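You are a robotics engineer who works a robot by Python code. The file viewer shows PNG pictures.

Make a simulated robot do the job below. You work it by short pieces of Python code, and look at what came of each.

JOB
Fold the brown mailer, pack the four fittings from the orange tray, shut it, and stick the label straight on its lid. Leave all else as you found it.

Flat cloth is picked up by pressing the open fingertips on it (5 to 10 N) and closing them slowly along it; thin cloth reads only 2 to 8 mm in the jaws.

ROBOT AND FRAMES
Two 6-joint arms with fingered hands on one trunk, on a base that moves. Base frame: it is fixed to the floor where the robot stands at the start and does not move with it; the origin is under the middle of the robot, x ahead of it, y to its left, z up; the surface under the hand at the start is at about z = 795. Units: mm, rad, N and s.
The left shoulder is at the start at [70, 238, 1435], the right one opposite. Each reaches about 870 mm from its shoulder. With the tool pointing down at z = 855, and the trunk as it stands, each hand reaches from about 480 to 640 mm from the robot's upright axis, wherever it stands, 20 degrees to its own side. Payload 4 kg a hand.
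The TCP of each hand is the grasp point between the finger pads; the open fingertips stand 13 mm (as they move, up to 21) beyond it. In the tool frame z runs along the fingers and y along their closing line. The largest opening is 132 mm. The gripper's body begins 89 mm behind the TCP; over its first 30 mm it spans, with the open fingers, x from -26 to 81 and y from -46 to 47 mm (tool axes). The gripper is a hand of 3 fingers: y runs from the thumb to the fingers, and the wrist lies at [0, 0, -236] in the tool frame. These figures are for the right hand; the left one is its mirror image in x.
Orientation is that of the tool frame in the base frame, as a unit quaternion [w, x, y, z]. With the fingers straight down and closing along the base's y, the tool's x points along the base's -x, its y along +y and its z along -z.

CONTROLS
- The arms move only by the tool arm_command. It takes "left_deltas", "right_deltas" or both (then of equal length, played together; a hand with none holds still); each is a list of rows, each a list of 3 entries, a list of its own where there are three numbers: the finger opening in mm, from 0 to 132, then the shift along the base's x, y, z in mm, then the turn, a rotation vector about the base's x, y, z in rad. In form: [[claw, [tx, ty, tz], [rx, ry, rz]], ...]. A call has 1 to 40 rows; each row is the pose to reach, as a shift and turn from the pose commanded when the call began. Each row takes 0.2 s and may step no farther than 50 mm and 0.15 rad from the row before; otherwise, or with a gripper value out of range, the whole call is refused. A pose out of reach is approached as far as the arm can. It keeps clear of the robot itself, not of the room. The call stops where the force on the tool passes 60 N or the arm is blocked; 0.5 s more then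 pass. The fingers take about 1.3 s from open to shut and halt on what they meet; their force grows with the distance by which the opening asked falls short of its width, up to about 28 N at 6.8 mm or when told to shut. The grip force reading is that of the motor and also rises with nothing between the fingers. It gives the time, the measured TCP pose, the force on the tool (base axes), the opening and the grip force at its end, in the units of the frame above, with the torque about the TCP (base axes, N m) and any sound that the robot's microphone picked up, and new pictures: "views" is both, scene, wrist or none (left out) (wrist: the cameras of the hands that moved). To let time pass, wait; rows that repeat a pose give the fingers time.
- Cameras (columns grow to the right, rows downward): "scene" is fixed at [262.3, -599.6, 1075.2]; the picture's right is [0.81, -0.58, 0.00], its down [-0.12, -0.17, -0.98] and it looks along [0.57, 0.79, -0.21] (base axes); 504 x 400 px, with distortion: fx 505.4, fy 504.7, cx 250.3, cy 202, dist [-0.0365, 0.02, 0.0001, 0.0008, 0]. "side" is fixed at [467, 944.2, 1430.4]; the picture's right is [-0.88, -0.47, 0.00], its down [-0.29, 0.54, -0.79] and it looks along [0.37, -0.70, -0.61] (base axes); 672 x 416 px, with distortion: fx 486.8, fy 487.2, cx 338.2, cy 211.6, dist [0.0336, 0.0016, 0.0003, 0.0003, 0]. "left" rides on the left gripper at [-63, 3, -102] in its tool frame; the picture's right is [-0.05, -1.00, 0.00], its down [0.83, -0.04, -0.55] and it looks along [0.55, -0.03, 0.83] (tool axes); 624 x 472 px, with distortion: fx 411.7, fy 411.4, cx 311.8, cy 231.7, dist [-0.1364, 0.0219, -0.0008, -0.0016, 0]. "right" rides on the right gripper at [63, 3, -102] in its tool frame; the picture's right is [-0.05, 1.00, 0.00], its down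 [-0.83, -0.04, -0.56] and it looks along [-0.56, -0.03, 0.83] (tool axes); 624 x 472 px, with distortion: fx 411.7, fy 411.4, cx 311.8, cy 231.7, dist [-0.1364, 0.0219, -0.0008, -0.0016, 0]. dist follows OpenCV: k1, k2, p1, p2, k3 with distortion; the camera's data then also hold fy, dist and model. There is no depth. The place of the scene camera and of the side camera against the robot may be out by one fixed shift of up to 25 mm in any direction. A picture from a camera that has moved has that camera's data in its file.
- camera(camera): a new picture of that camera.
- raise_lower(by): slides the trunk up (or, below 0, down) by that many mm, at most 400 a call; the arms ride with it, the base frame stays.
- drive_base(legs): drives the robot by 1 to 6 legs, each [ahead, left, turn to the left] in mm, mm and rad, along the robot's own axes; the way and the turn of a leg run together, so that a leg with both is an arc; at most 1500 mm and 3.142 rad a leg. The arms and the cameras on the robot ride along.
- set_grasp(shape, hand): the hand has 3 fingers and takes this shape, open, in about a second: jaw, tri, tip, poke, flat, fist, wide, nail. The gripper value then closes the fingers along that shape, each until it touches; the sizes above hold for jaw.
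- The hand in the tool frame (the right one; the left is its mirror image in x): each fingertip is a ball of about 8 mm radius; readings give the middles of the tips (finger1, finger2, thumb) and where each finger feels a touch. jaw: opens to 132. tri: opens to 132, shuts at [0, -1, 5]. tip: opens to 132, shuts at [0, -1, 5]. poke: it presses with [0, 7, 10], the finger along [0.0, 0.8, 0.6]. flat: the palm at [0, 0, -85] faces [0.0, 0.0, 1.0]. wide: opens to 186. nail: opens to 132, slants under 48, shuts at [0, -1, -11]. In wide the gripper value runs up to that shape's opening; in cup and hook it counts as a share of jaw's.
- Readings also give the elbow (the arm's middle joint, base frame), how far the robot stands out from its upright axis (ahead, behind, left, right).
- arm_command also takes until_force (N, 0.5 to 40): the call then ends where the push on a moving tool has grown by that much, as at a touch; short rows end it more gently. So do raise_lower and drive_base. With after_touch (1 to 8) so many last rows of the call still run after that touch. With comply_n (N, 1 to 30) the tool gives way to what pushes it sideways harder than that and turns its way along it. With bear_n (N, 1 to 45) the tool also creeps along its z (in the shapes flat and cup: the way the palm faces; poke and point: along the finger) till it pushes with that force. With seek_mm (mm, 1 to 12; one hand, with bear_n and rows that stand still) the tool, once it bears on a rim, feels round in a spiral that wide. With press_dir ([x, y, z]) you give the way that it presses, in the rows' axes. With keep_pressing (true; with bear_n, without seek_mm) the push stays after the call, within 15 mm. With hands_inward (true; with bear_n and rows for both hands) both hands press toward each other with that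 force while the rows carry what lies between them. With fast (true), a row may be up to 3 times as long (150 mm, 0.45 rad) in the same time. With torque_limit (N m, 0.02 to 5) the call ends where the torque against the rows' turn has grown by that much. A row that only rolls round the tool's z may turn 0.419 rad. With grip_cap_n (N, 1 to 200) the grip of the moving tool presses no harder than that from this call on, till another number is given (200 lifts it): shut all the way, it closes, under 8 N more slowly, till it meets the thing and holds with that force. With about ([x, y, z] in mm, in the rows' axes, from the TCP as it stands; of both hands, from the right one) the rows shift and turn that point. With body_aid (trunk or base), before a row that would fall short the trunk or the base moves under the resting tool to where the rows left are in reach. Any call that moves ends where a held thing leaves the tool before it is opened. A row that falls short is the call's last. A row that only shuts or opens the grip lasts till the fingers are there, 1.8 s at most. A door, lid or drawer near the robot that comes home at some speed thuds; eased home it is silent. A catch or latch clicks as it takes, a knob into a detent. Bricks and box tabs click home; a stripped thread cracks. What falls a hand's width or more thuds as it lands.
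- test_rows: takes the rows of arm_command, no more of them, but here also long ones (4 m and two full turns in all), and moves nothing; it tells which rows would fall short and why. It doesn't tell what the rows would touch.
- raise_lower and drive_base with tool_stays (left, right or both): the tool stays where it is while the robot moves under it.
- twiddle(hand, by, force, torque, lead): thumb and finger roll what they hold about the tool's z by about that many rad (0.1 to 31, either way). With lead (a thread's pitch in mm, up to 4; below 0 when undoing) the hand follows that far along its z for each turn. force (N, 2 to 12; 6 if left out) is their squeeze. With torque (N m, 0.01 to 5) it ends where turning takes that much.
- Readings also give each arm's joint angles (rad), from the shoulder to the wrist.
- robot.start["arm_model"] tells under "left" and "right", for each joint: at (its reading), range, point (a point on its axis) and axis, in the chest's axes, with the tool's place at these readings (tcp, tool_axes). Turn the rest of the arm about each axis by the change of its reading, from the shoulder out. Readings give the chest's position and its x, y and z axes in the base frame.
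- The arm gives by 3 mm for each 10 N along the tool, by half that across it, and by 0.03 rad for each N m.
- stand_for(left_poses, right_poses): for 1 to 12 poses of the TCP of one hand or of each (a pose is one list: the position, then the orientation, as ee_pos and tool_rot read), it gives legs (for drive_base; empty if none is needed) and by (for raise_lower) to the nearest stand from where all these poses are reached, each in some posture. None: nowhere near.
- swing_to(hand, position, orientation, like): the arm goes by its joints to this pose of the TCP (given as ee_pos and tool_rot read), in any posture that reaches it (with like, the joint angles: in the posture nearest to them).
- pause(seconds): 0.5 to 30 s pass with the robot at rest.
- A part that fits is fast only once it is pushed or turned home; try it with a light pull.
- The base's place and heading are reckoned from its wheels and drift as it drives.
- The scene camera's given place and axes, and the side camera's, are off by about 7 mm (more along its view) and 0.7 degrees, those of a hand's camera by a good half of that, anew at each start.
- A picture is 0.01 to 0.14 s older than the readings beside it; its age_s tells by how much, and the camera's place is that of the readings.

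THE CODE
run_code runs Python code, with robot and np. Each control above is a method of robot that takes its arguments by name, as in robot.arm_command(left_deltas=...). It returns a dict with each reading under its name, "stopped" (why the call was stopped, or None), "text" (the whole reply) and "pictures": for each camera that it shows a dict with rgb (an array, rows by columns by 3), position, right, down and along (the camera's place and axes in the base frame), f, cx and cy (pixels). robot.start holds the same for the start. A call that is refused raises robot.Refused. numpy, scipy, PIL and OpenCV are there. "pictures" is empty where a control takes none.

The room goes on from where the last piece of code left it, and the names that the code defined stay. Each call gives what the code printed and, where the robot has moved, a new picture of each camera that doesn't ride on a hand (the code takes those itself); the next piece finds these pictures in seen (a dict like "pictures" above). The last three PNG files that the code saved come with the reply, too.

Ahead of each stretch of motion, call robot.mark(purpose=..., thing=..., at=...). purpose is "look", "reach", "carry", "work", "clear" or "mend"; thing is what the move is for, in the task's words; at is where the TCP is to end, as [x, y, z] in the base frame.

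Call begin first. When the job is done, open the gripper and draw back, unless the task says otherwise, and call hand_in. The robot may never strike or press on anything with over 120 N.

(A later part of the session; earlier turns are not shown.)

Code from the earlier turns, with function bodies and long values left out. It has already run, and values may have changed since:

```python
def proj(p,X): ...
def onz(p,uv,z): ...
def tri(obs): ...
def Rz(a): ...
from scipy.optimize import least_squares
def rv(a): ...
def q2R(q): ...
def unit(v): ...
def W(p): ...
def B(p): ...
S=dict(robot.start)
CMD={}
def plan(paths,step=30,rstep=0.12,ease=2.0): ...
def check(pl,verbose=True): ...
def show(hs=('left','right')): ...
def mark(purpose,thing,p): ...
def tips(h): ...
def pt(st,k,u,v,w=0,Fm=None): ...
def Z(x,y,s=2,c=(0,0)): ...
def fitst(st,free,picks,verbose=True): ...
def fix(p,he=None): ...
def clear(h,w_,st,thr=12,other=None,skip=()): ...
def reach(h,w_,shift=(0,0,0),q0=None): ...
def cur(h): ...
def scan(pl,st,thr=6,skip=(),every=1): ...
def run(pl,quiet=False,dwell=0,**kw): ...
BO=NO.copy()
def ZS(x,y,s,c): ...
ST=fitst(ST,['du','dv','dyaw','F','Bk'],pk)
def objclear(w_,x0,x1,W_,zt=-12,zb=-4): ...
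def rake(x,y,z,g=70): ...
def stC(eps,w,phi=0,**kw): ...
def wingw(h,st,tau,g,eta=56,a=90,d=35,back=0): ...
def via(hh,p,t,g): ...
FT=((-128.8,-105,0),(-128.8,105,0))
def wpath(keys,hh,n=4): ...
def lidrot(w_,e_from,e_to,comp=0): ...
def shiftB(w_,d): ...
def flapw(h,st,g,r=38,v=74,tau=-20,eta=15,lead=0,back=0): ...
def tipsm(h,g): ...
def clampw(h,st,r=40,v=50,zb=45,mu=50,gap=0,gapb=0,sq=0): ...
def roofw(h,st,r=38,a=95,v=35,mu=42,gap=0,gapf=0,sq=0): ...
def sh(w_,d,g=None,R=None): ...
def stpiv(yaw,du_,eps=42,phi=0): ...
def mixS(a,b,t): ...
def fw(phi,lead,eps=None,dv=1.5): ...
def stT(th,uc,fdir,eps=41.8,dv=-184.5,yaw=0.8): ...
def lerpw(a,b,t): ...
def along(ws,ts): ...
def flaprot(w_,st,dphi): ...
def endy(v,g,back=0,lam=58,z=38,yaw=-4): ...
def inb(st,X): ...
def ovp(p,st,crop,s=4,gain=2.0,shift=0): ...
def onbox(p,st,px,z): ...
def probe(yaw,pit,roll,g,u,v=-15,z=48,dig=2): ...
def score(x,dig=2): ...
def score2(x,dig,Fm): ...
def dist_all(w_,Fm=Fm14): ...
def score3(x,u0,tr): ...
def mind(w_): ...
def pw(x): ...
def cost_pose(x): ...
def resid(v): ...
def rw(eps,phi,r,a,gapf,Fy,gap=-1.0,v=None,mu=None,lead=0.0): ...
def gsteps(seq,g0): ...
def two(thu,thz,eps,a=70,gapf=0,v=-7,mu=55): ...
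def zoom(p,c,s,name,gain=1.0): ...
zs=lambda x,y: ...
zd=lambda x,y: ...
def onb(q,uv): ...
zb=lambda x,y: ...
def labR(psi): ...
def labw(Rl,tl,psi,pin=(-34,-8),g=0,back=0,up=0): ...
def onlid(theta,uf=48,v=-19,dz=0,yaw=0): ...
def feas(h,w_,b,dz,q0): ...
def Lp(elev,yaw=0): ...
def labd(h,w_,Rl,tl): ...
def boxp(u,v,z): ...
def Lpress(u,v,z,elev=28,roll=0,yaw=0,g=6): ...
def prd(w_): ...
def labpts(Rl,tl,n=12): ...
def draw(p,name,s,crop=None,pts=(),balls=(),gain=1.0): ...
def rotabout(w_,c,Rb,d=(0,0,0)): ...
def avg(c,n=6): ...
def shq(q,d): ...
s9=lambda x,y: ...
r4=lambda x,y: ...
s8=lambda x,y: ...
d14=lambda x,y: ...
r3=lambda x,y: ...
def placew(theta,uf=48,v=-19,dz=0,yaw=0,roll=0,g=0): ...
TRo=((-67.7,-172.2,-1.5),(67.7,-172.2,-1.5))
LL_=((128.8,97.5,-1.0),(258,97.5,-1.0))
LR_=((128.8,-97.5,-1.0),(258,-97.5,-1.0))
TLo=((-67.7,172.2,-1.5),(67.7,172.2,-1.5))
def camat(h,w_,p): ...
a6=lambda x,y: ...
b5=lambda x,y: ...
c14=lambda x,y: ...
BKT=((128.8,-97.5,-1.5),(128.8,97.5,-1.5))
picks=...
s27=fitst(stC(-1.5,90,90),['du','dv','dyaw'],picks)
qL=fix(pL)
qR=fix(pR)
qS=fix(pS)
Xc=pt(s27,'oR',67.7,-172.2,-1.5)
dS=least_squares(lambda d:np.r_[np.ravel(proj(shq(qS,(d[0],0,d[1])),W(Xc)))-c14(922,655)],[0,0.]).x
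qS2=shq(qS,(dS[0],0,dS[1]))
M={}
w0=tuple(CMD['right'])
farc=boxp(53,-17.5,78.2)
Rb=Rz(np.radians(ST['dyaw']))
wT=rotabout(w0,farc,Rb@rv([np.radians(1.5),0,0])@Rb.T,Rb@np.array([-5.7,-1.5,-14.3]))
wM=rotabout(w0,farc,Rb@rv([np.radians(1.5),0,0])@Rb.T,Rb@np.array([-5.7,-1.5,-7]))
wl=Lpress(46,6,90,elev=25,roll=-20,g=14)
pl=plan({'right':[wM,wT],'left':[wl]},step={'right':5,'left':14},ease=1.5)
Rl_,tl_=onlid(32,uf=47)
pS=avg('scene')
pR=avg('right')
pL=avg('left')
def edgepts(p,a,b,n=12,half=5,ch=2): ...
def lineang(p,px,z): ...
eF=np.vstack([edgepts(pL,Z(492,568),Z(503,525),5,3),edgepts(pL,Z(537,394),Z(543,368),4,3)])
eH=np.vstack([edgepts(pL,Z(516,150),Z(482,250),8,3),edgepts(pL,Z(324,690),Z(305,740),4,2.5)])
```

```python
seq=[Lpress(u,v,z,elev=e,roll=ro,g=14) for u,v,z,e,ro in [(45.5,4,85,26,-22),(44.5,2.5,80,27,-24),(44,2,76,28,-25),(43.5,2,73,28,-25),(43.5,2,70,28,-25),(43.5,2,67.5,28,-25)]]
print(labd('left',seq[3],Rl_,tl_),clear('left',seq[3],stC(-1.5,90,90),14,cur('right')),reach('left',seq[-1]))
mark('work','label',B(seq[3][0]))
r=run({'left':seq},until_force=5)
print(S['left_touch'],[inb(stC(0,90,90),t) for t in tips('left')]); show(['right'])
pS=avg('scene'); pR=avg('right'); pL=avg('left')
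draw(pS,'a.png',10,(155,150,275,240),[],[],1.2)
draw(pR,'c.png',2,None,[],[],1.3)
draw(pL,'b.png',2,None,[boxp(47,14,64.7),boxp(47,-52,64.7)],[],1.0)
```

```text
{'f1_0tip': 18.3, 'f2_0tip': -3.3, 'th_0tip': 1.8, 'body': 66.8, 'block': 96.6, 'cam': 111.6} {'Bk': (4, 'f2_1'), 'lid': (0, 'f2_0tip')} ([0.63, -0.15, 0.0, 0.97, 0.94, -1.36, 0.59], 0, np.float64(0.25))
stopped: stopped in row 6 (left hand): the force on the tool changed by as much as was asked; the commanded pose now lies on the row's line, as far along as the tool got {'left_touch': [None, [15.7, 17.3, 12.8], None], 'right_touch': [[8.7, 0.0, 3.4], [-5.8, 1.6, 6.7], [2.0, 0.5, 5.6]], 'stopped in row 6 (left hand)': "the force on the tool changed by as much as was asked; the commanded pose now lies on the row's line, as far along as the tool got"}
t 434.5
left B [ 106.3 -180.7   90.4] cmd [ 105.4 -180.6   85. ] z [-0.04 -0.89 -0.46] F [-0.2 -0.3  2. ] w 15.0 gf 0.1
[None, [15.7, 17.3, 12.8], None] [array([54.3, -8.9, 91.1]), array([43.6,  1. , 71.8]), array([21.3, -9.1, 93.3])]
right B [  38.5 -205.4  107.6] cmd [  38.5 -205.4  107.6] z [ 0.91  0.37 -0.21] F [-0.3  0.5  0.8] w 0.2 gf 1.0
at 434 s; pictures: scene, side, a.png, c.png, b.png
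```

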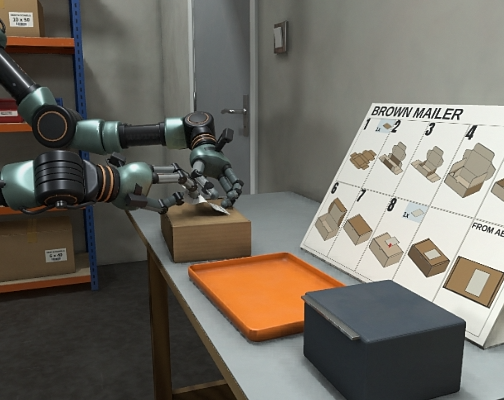

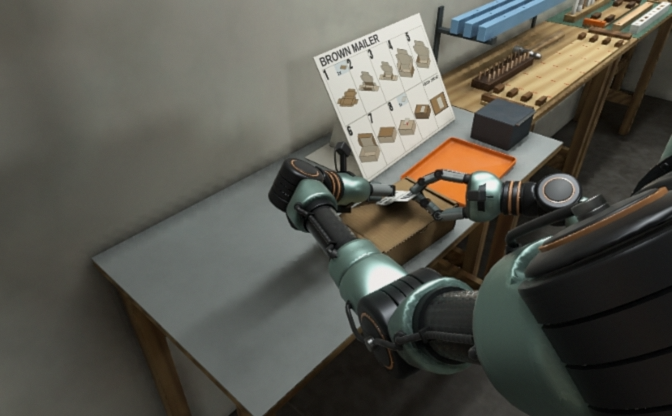

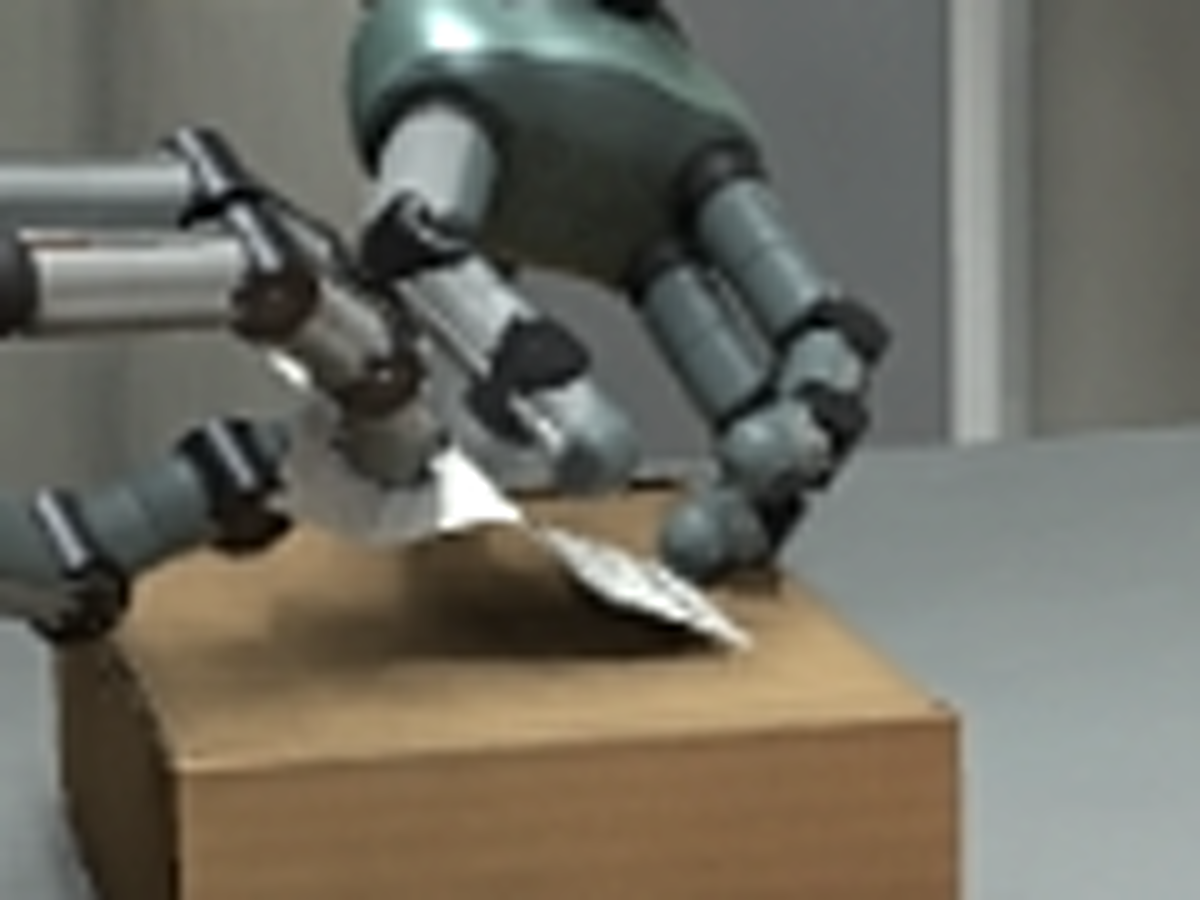

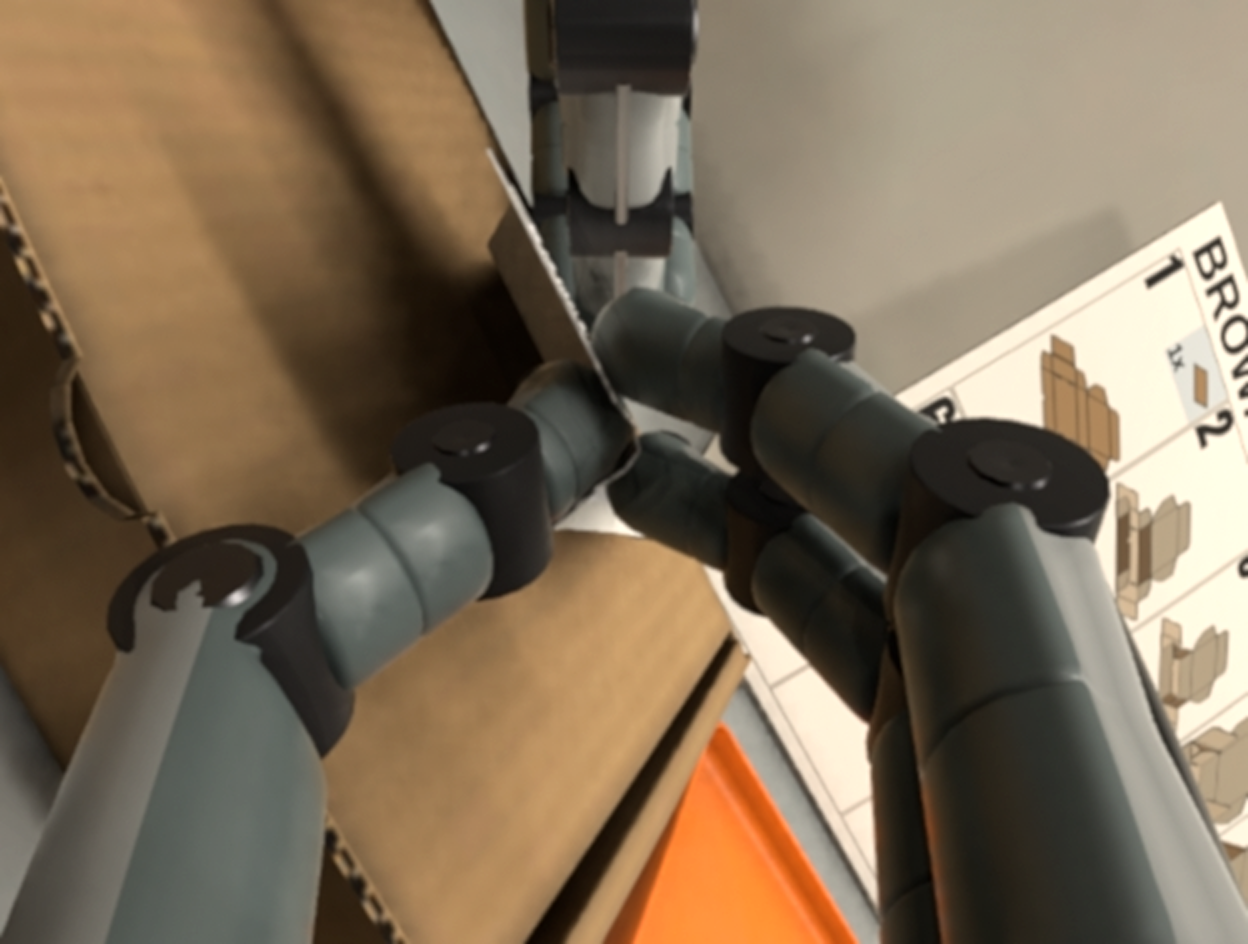

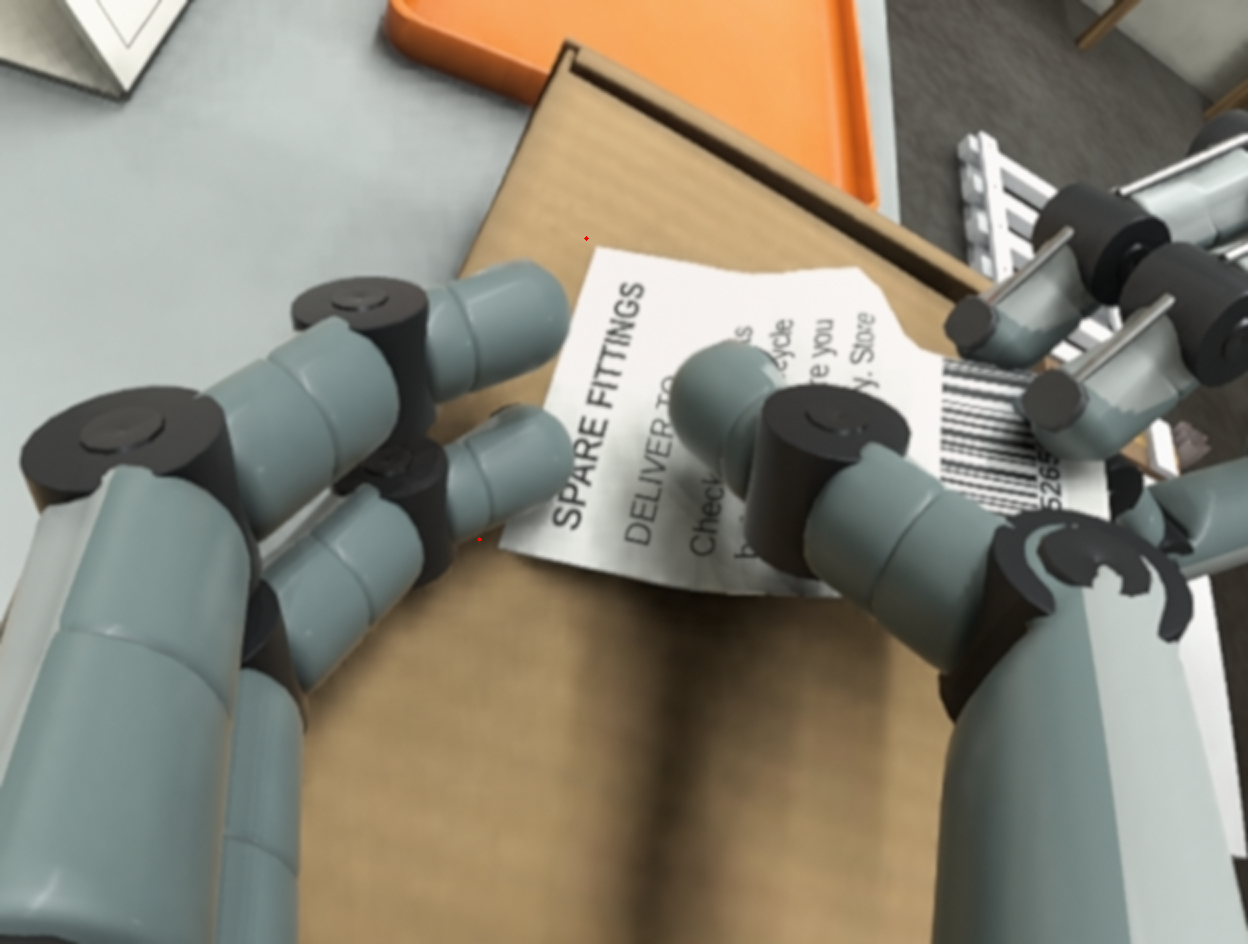

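```python
eF=np.vstack([edgepts(pL,Z(594,256),Z(578,305),6,3),edgepts(pL,Z(560,360),Z(546,400),5,3)])
print('label far',lineang(pL,eF,65.2))
q=fix(pL)
for nm_,px in (('FL',Z(500,547)),('FR',Z(597,246))): print(nm_,inb(stC(0,90,90),B(onz(q,px,BO[2]+65.3))))
eH=edgepts(pL,Z(545,95),Z(462,268),10,3); print('hinge',lineang(pL,eH,64.5))
Rt=q2R(S['left_tool_rot']); tp=B(np.array(S['left_ee_pos'])+Rt@np.array(S['left_touch'][1])); print('touch',inb(stC(0,90,90),tp))
draw(pL,'b.png',6,(200,170,380,310),[tp],[tips('left')[1]],1.2)
```

```text
label far (array([ 44.6, -31. ]), np.float64(0.76), np.float64(0.03))
FL [43.6 14.2 63.8]
FR [ 44.6 -50.9  63.8]
hinge (array([ 66.3, -57.1]), np.float64(0.07), np.float64(0.16))
touch [44.7 -3.4 63.9]
at 434 s; pictures: b.png
```

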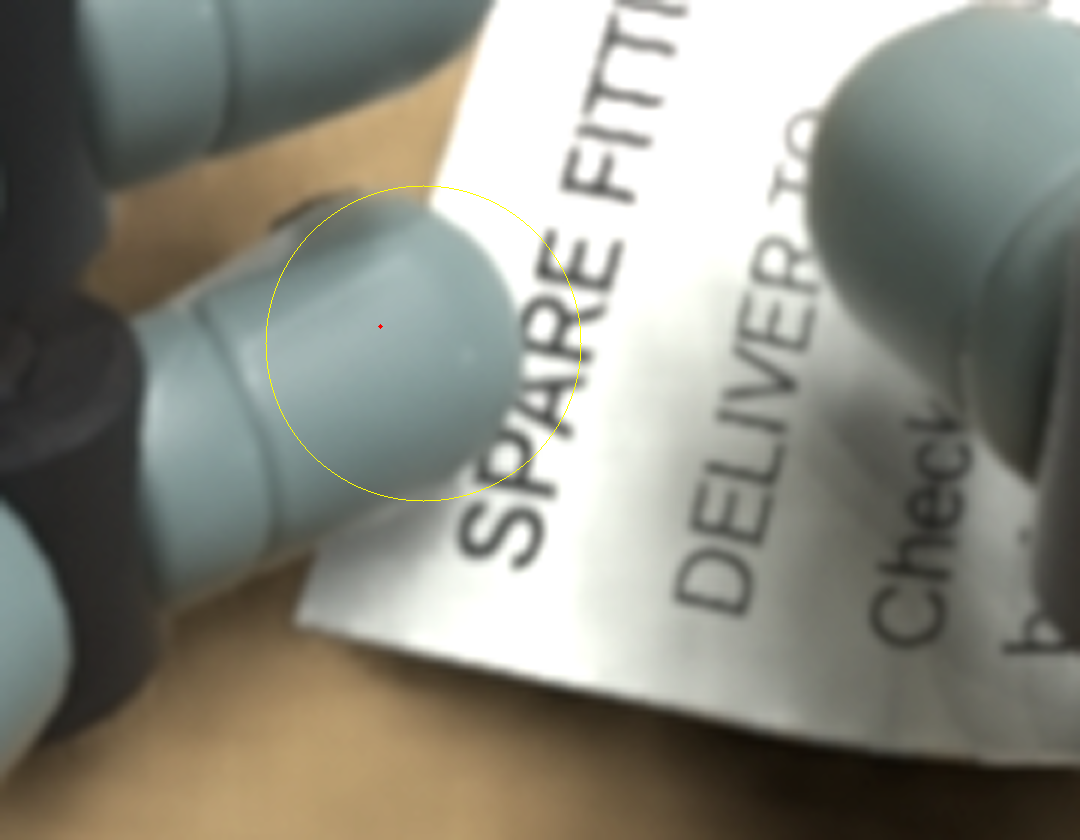

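```python
Rb=Rz(np.radians(ST['dyaw']))
seq=[Lpress(u,v,z,elev=28,roll=-25,g=14) for u,v,z in [(43,1,80),(39,0.5,84),(35.5,0,83),(34.5,0,78),(34.5,0,74),(34.5,0,70.5),(34.5,0,67.5),(34.5,0,65)]]
w0=tuple(CMD['right']); sR=[sh(w0,Rb@np.array([2.5,0,-1.0])*k,g=0) for k in (0,0,0.1,0.6,1,1,1,1)]
print([clear('left',seq[i],stC(-1.5,90,90),14,sR[i]) for i in (2,4)],reach('left',seq[-1]))
mark('mend','label',B(seq[4][0]))
r=run({'left':seq[:3],'right':sR[:3]},quiet=True) if False else None
r=run({'left':seq,'right':sR},until_force=7)
print(S['left_touch'],[inb(stC(0,90,90),t) for t in tips('left')])
pS=avg('scene'); pR=avg('right'); pL=avg('left')
draw(pS,'a.png',10,(155,150,275,240),[],[],1.2)
draw(pR,'c.png',2,None,[],[],1.3)
draw(pL,'b.png',2,None,[boxp(47,14,64.7),boxp(47,-52,64.7)],[],1.0)
```

```text
[{'lid': (10, 'f2_0tip'), 'other': (25, 'th_1', 'f1_0tip')}, {'Bk': (10, 'f2_1'), 'lid': (2, 'f2_0tip'), 'other': (24, 'th_1', 'f1_0tip')}] ([0.59, -0.16, 0.0, 1.02, 0.93, -1.37, 0.6], 0, np.float64(0.24))
stopped: stopped in row 8 (left hand): the force on the tool changed by as much as was asked; the commanded pose now lies on the row's line, as far along as the tool got {'left_touch': [None, [16.5, 16.6, 11.3], None], 'right_touch': [[10.1, 0.6, 2.8], [-6.7, 2.4, 6.9], [3.1, -0.2, 7.1]], 'stopped in row 8 (left hand)': "the force on the tool changed by as much as was asked; the commanded pose now lies on the row's line, as far along as the tool got"}
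t 436.8
left B [  95.8 -181.3   91.1] cmd [  96.3 -182.3   82.5] z [-0.04 -0.88 -0.47] F [-0.7  0.9  3.1] w 14.8 gf 0.1
right B [  40.4 -206.2  104.5] cmd [  41.  -205.5  106.6] z [ 0.91  0.37 -0.21] F [-0.3 -0.7 -0.2] w 0.2 gf 1.3
[None, [16.5, 16.6, 11.3], None] [array([44. , -9.9, 91.6]), array([33. ,  0.3, 72.5]), array([ 10.8, -10.2,  94. ])]
at 437 s; pictures: scene, side, a.png, c.png, b.png
```

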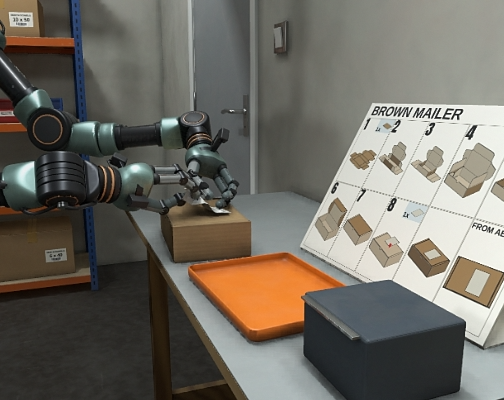

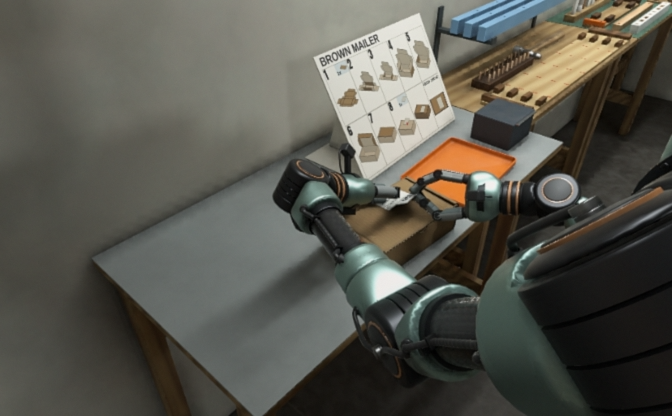

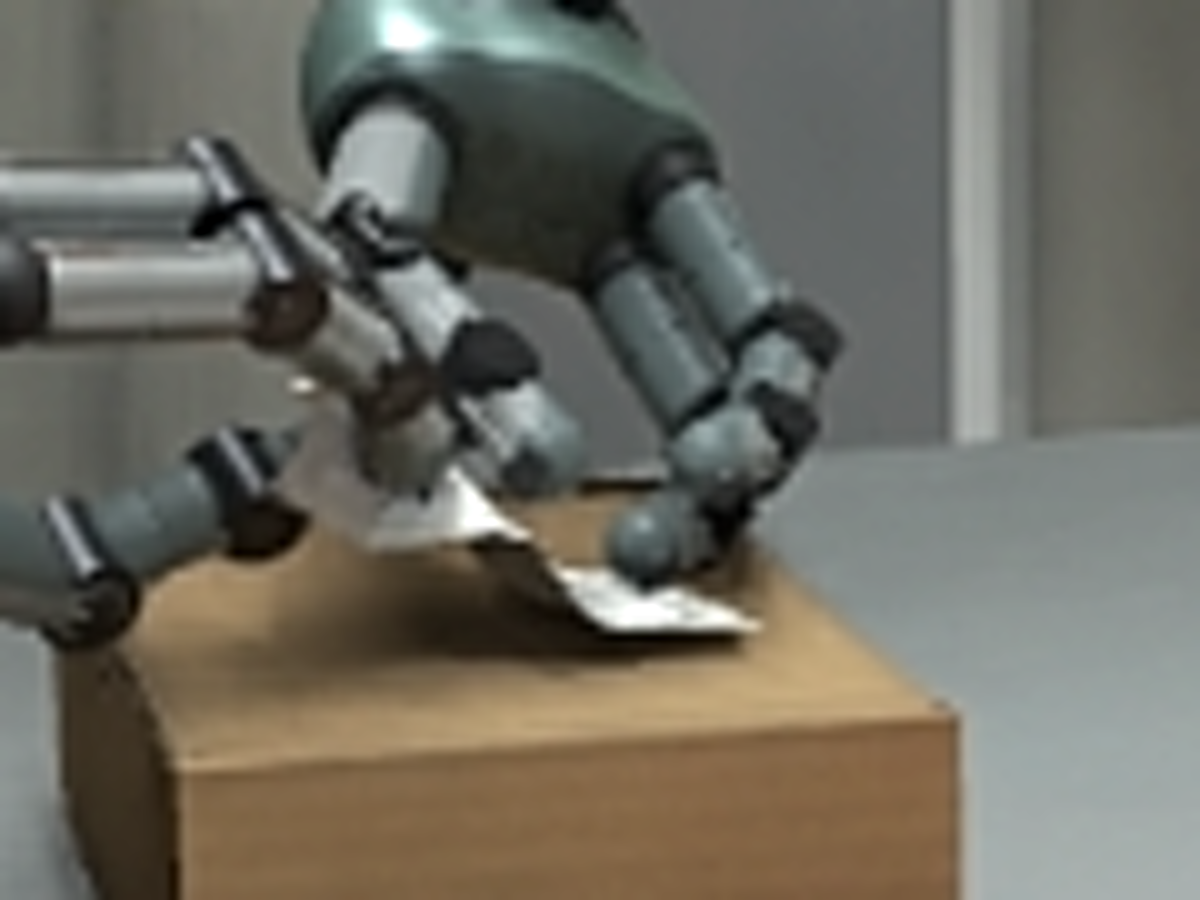

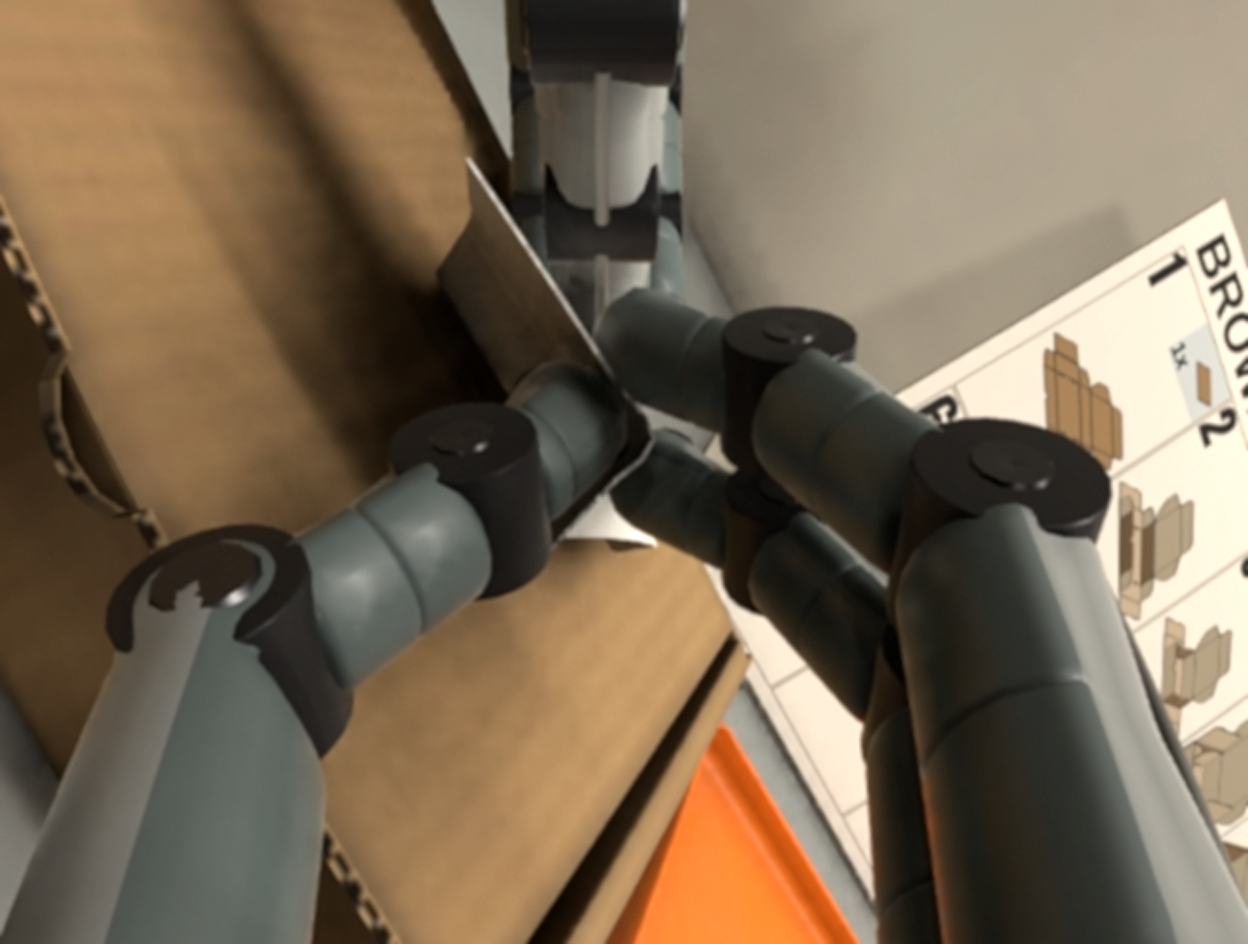

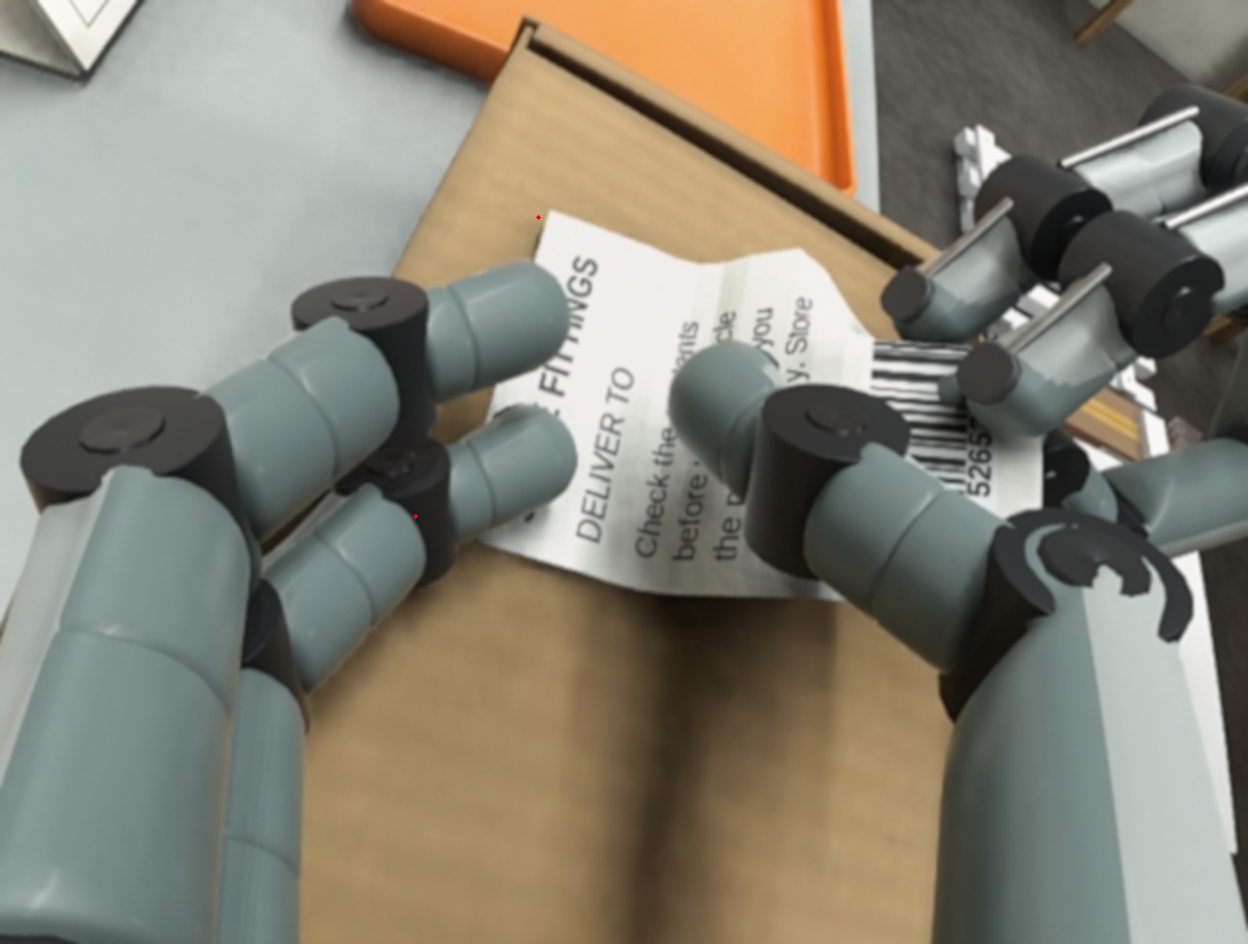

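```python
qL=fix(pL); qS2=shq(fix(pS),(dS[0],0,dS[1])); s10=lambda x,y:np.array(ZS(x,y,10,(155,150))); s0=stC(0,90,90)
for k,o in dict(FR=[(qL,Z(550,210)),(qS2,s10(764,627))],bend=[(qL,Z(699,262)),(qS2,s10(605,630))]).items():
    X,e=tri(o); print(k,inb(s0,B(X))+[0,0,1.5],np.round(e,1))
eL=edgepts(pL,Z(495,546),Z(590,576),10,3); print('left edge',[lineang(pL,eL,z) for z in (65.3,)])
for px,zs_ in ((Z(550,210),(67,68,69)),(Z(488,415),(65.3,66.3)),(Z(490,544),(65.3,)),(Z(600,580),(65.3,67,69))):
    print([inb(s0,B(onz(qL,px,BO[2]+z))).tolist() for z in zs_])
eH=edgepts(pL,Z(500,80),Z(400,262),10,3); print('hinge',lineang(pL,eH,64.5))
draw(pL,'b.png',5,(210,90,450,320),[],[],1.15)
```

```text
FR [ 46.5 -51.1  69. ] [1. 1.]
bend [ 16.3 -54.3  71.5] [0.8 0.8]
left edge [(array([26.2, 13.3]), np.float64(5.15), np.float64(0.02))]
[[45.5, -52.8, 65.5], [45.5, -51.8, 66.5], [45.6, -50.8, 67.5]]
[[42.2, -6.9, 63.8], [42.3, -6.3, 64.8]]
[[34.9, 13.9, 63.8]]
[[16.4, 12.7, 63.8], [16.9, 13.4, 65.5], [17.6, 14.2, 67.5]]
hinge (array([ 66.1, -53.9]), np.float64(-0.12), np.float64(0.12))
at 437 s; pictures: b.png
```

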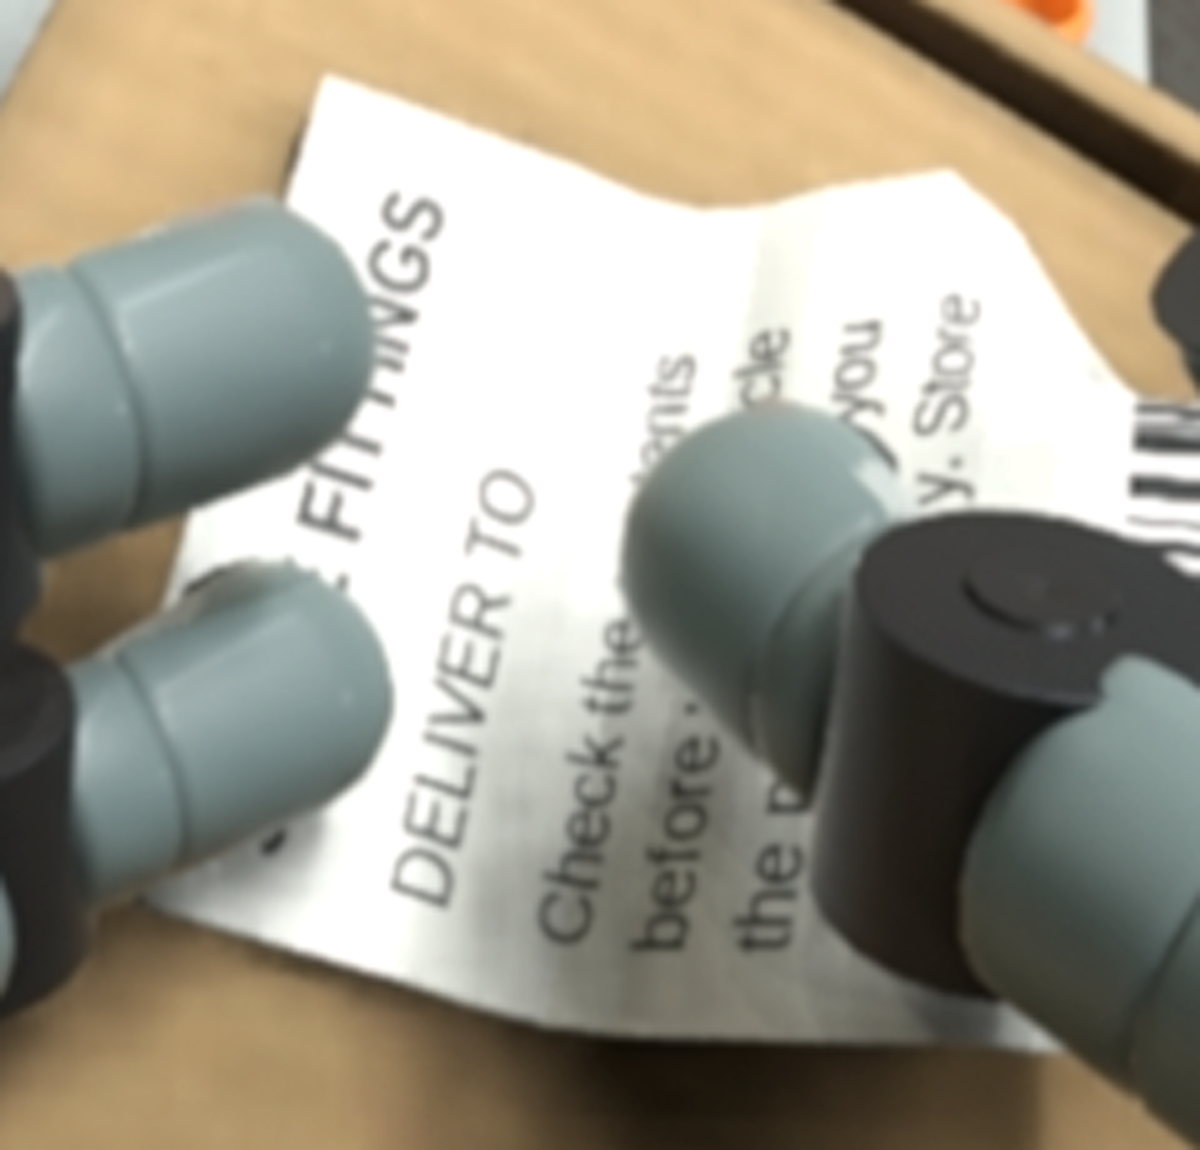

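```python
pin=boxp(36,-3,65); w0=tuple(CMD['right'])
seq=[rotabout(w0,pin,Rz(np.radians(-4.4*k)),Rb@np.array([1.5,0,0])*k) for k in (0.25,0.6,0.9,1.0)]
print(reach('right',seq[-1]),clear('right',seq[-1],stC(-1.5,90,90),14,cur('left')))
mark('work','label',B(seq[-1][0]))
r=run({'right':seq},dwell=1); show(['left'])
def labang():
    eF=edgepts(pL,*FE,4,2.5); return eF
pS=avg('scene'); pR=avg('right'); pL=avg('left')
draw(pS,'a.png',10,(155,150,275,240),[],[],1.2)
draw(pL,'b.png',5,(210,90,450,320),[],[],1.15)
```

```text
([-0.15, -0.17, 0.0, 1.87, 0.84, -0.67, -0.5], 0, np.float64(0.23)) {'F': (12, 'th_1'), 'other': (21, 'f1_0tip', 'th_1')}
stopped: None {'left_touch': [None, [16.8, 20.3, 10.5], None], 'right_touch': [[8.2, 0.9, 1.9], [-6.4, 1.9, 7.4], [3.5, -0.3, 7.9]]}
t 438.0
right B [  39.5 -199.8  104.8] cmd [  40.2 -201.1  104.5] z [ 0.93  0.3  -0.21] F [ 0.3  0.1 -1. ] w 0.2 gf 1.3
left B [  95.6 -181.4   91.5] cmd [  95.8 -181.8   90.7] z [-0.03 -0.88 -0.47] F [-1.2  0.4  4.2] w 15.0 gf 0.0
at 438 s; pictures: scene, side, a.png, b.png
```

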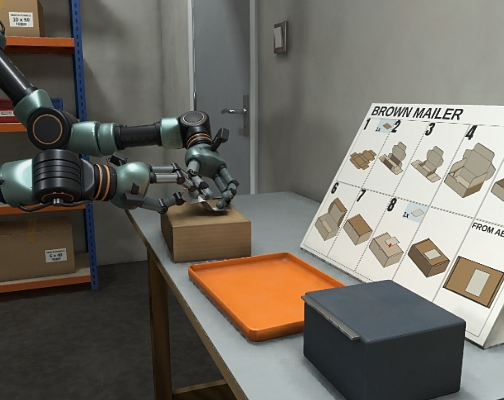

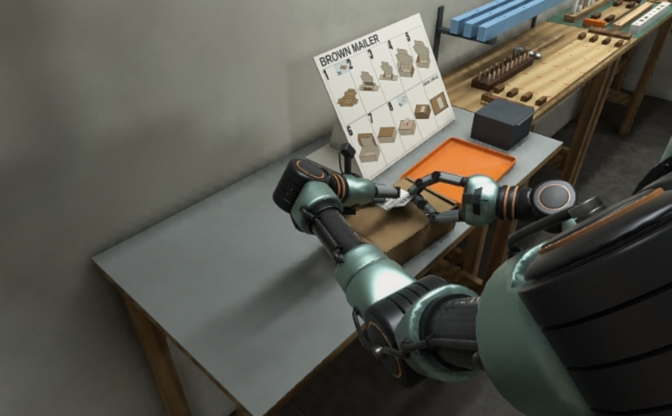

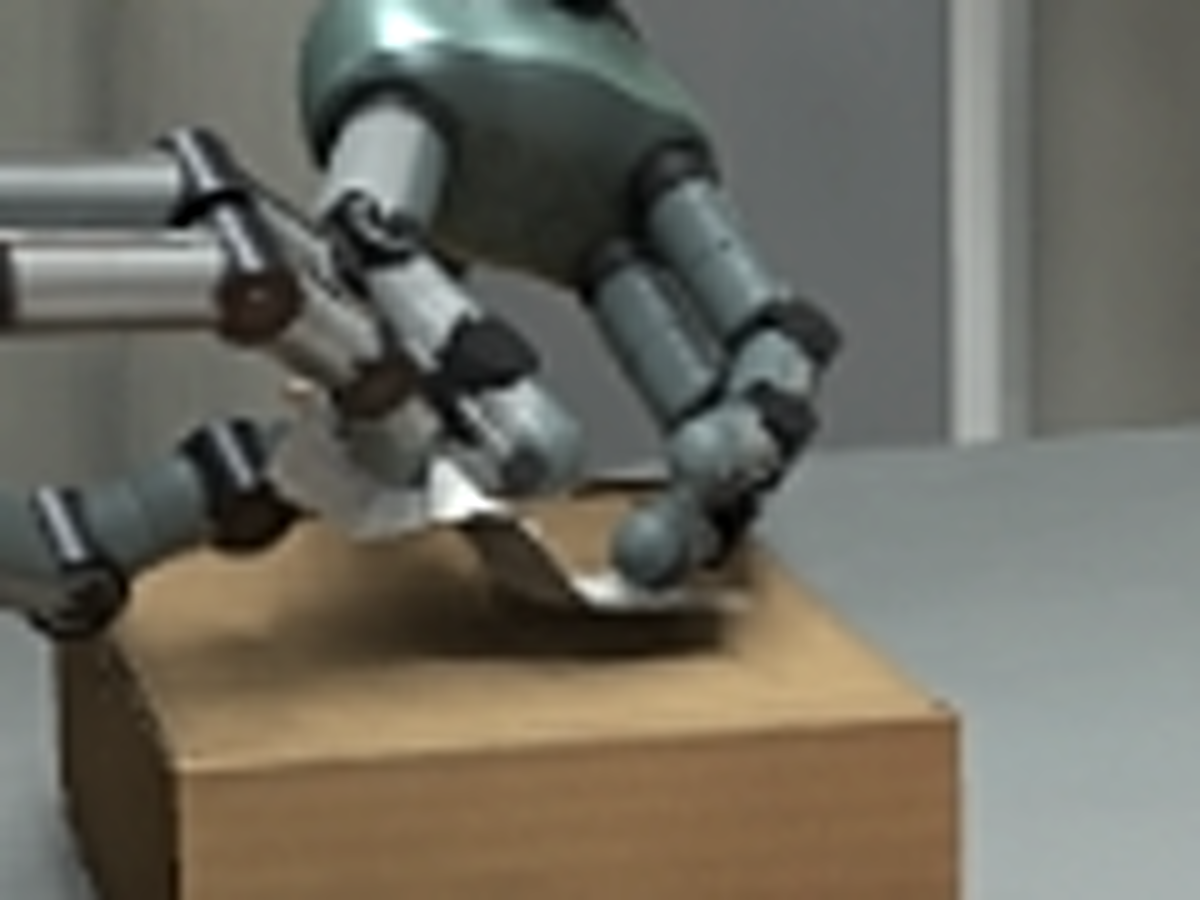

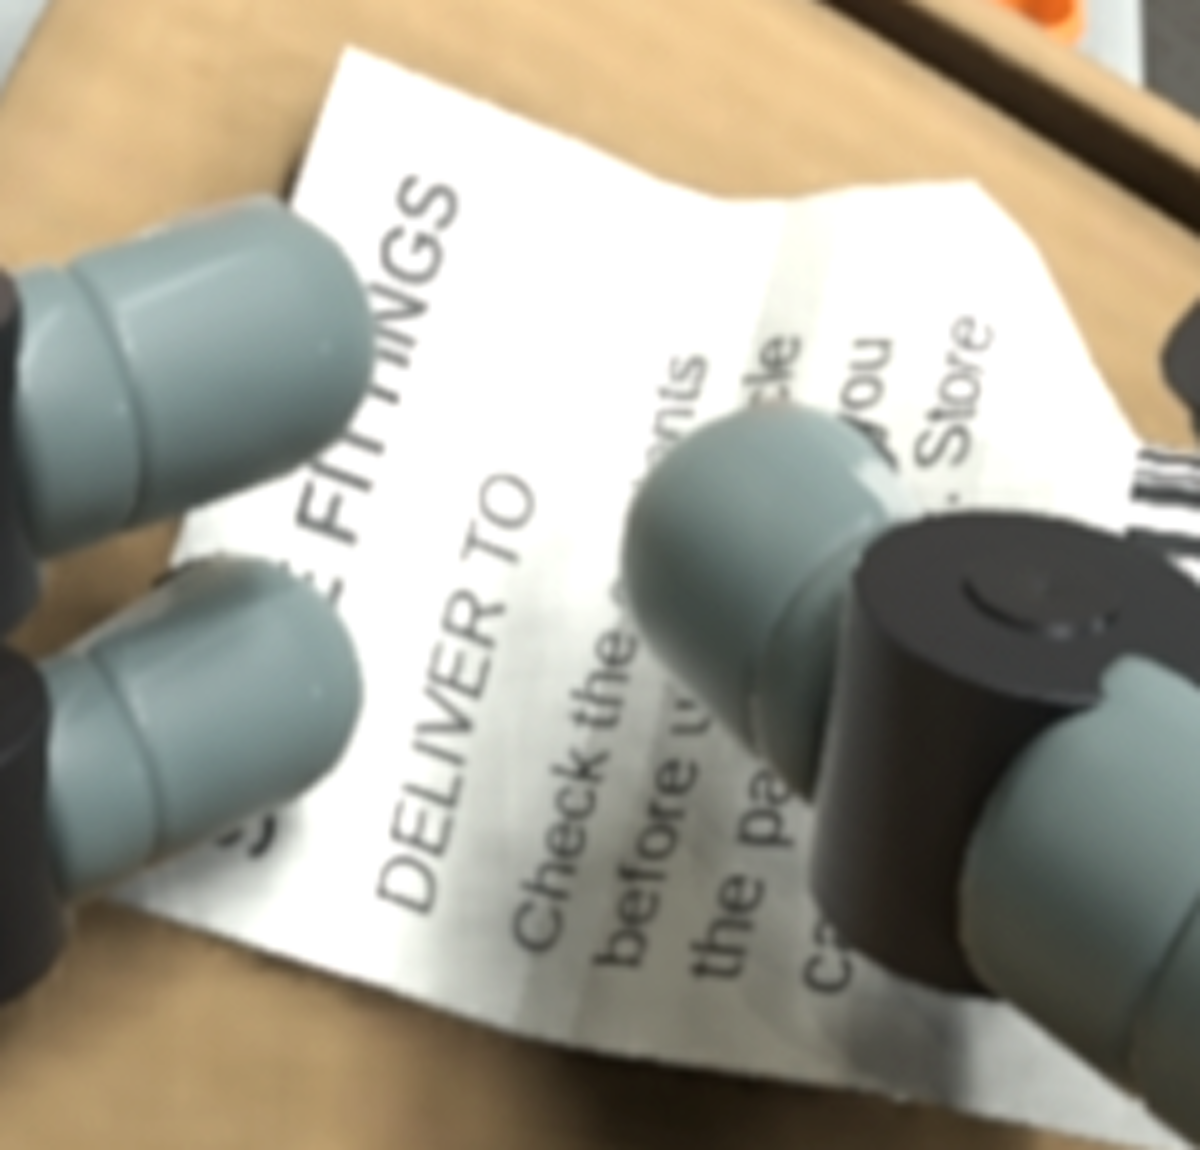

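```python
qL=fix(pL); qS2=shq(fix(pS),(dS[0],0,dS[1])); l5=lambda x,y:np.array(ZS(x,y,5,(210,90)))
for k,o in dict(FR=[(qL,l5(347,43)),(qS2,s10(752,600))],bend=[(qL,l5(725,200)),(qS2,s10(592,607))]).items():
    X,e=tri(o); print(k,inb(s0,B(X))+[0,0,1.5],np.round(e,1))
eL=edgepts(pL,l5(120,905),l5(480,1022),10,3); print('left edge',[lineang(pL,eL,z) for z in (65.3,)])
for px,zs_ in ((l5(347,43),(70,72,74)),(l5(178,535),(65.3,66.3,68)),(l5(120,905),(65.3,)),(l5(500,1028),(65.3,67,69))):
    print([inb(s0,B(onz(qL,px,BO[2]+z))).tolist() for z in zs_])
eH=edgepts(pL,Z(498,80),Z(398,262),10,3); print('hinge',lineang(pL,eH,64.5))
draw(pR,'c.png',3,(130,30,430,330),[],[],1.8)
```

```text
FR [ 45.4 -50.3  74.1] [0.1 0.1]
bend [ 14.8 -52.6  75.4] [0.3 0.3]
left edge [(array([26.1, 13.6]), np.float64(3.5), np.float64(0.04))]
[[45.0, -54.5, 68.5], [45.1, -52.5, 70.5], [45.3, -50.4, 72.5]]
[[42.8, -11.3, 63.8], [42.9, -10.7, 64.8], [43.0, -9.6, 66.5]]
[[38.1, 14.6, 63.8]]
[[12.4, 12.9, 63.8], [13.0, 13.6, 65.5], [13.7, 14.4, 67.5]]
hinge (array([ 66.4, -54.3]), np.float64(-0.18), np.float64(0.09))
at 438 s; pictures: c.png
```

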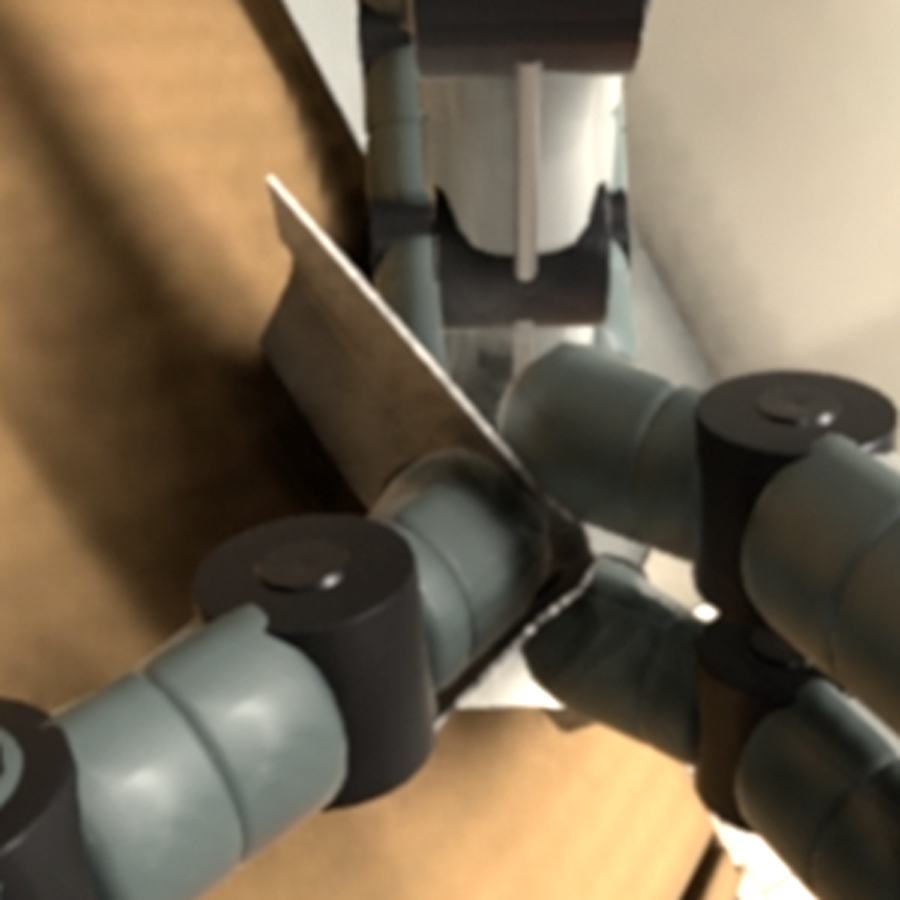

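```python
w0=tuple(CMD['left'])
seq=[sh(w0,(0,0,d),g=14) for d in (3,7,11,13)]
mark('mend','label',B(seq[-1][0]))
r=run({'left':seq},dwell=0); show(['right'])
pS=avg('scene'); pR=avg('right'); pL=avg('left')
draw(pS,'a.png',10,(155,150,275,240),[],[],1.2)
draw(pL,'b.png',5,(210,90,450,320),[],[],1.15)
draw(pR,'c.png',3,(130,30,430,330),[],[],1.8)
```

```text
stopped: None {'right_touch': [[8.0, 0.5, 3.5], [-6.1, 2.0, 7.1], [2.2, 0.7, 5.5]]}
t 439.3
left B [  96.9 -181.6  103.1] cmd [  95.8 -181.8  103.7] z [-0.04 -0.88 -0.47] F [-0.3  0.4  0.2] w 15.1 gf 0.1
right B [  39.7 -200.   104.7] cmd [  39.7 -200.   104.7] z [ 0.93  0.3  -0.21] F [-0.7  0.4  0. ] w 0.2 gf 1.1
at 439 s; pictures: scene, side, a.png, b.png, c.png
```

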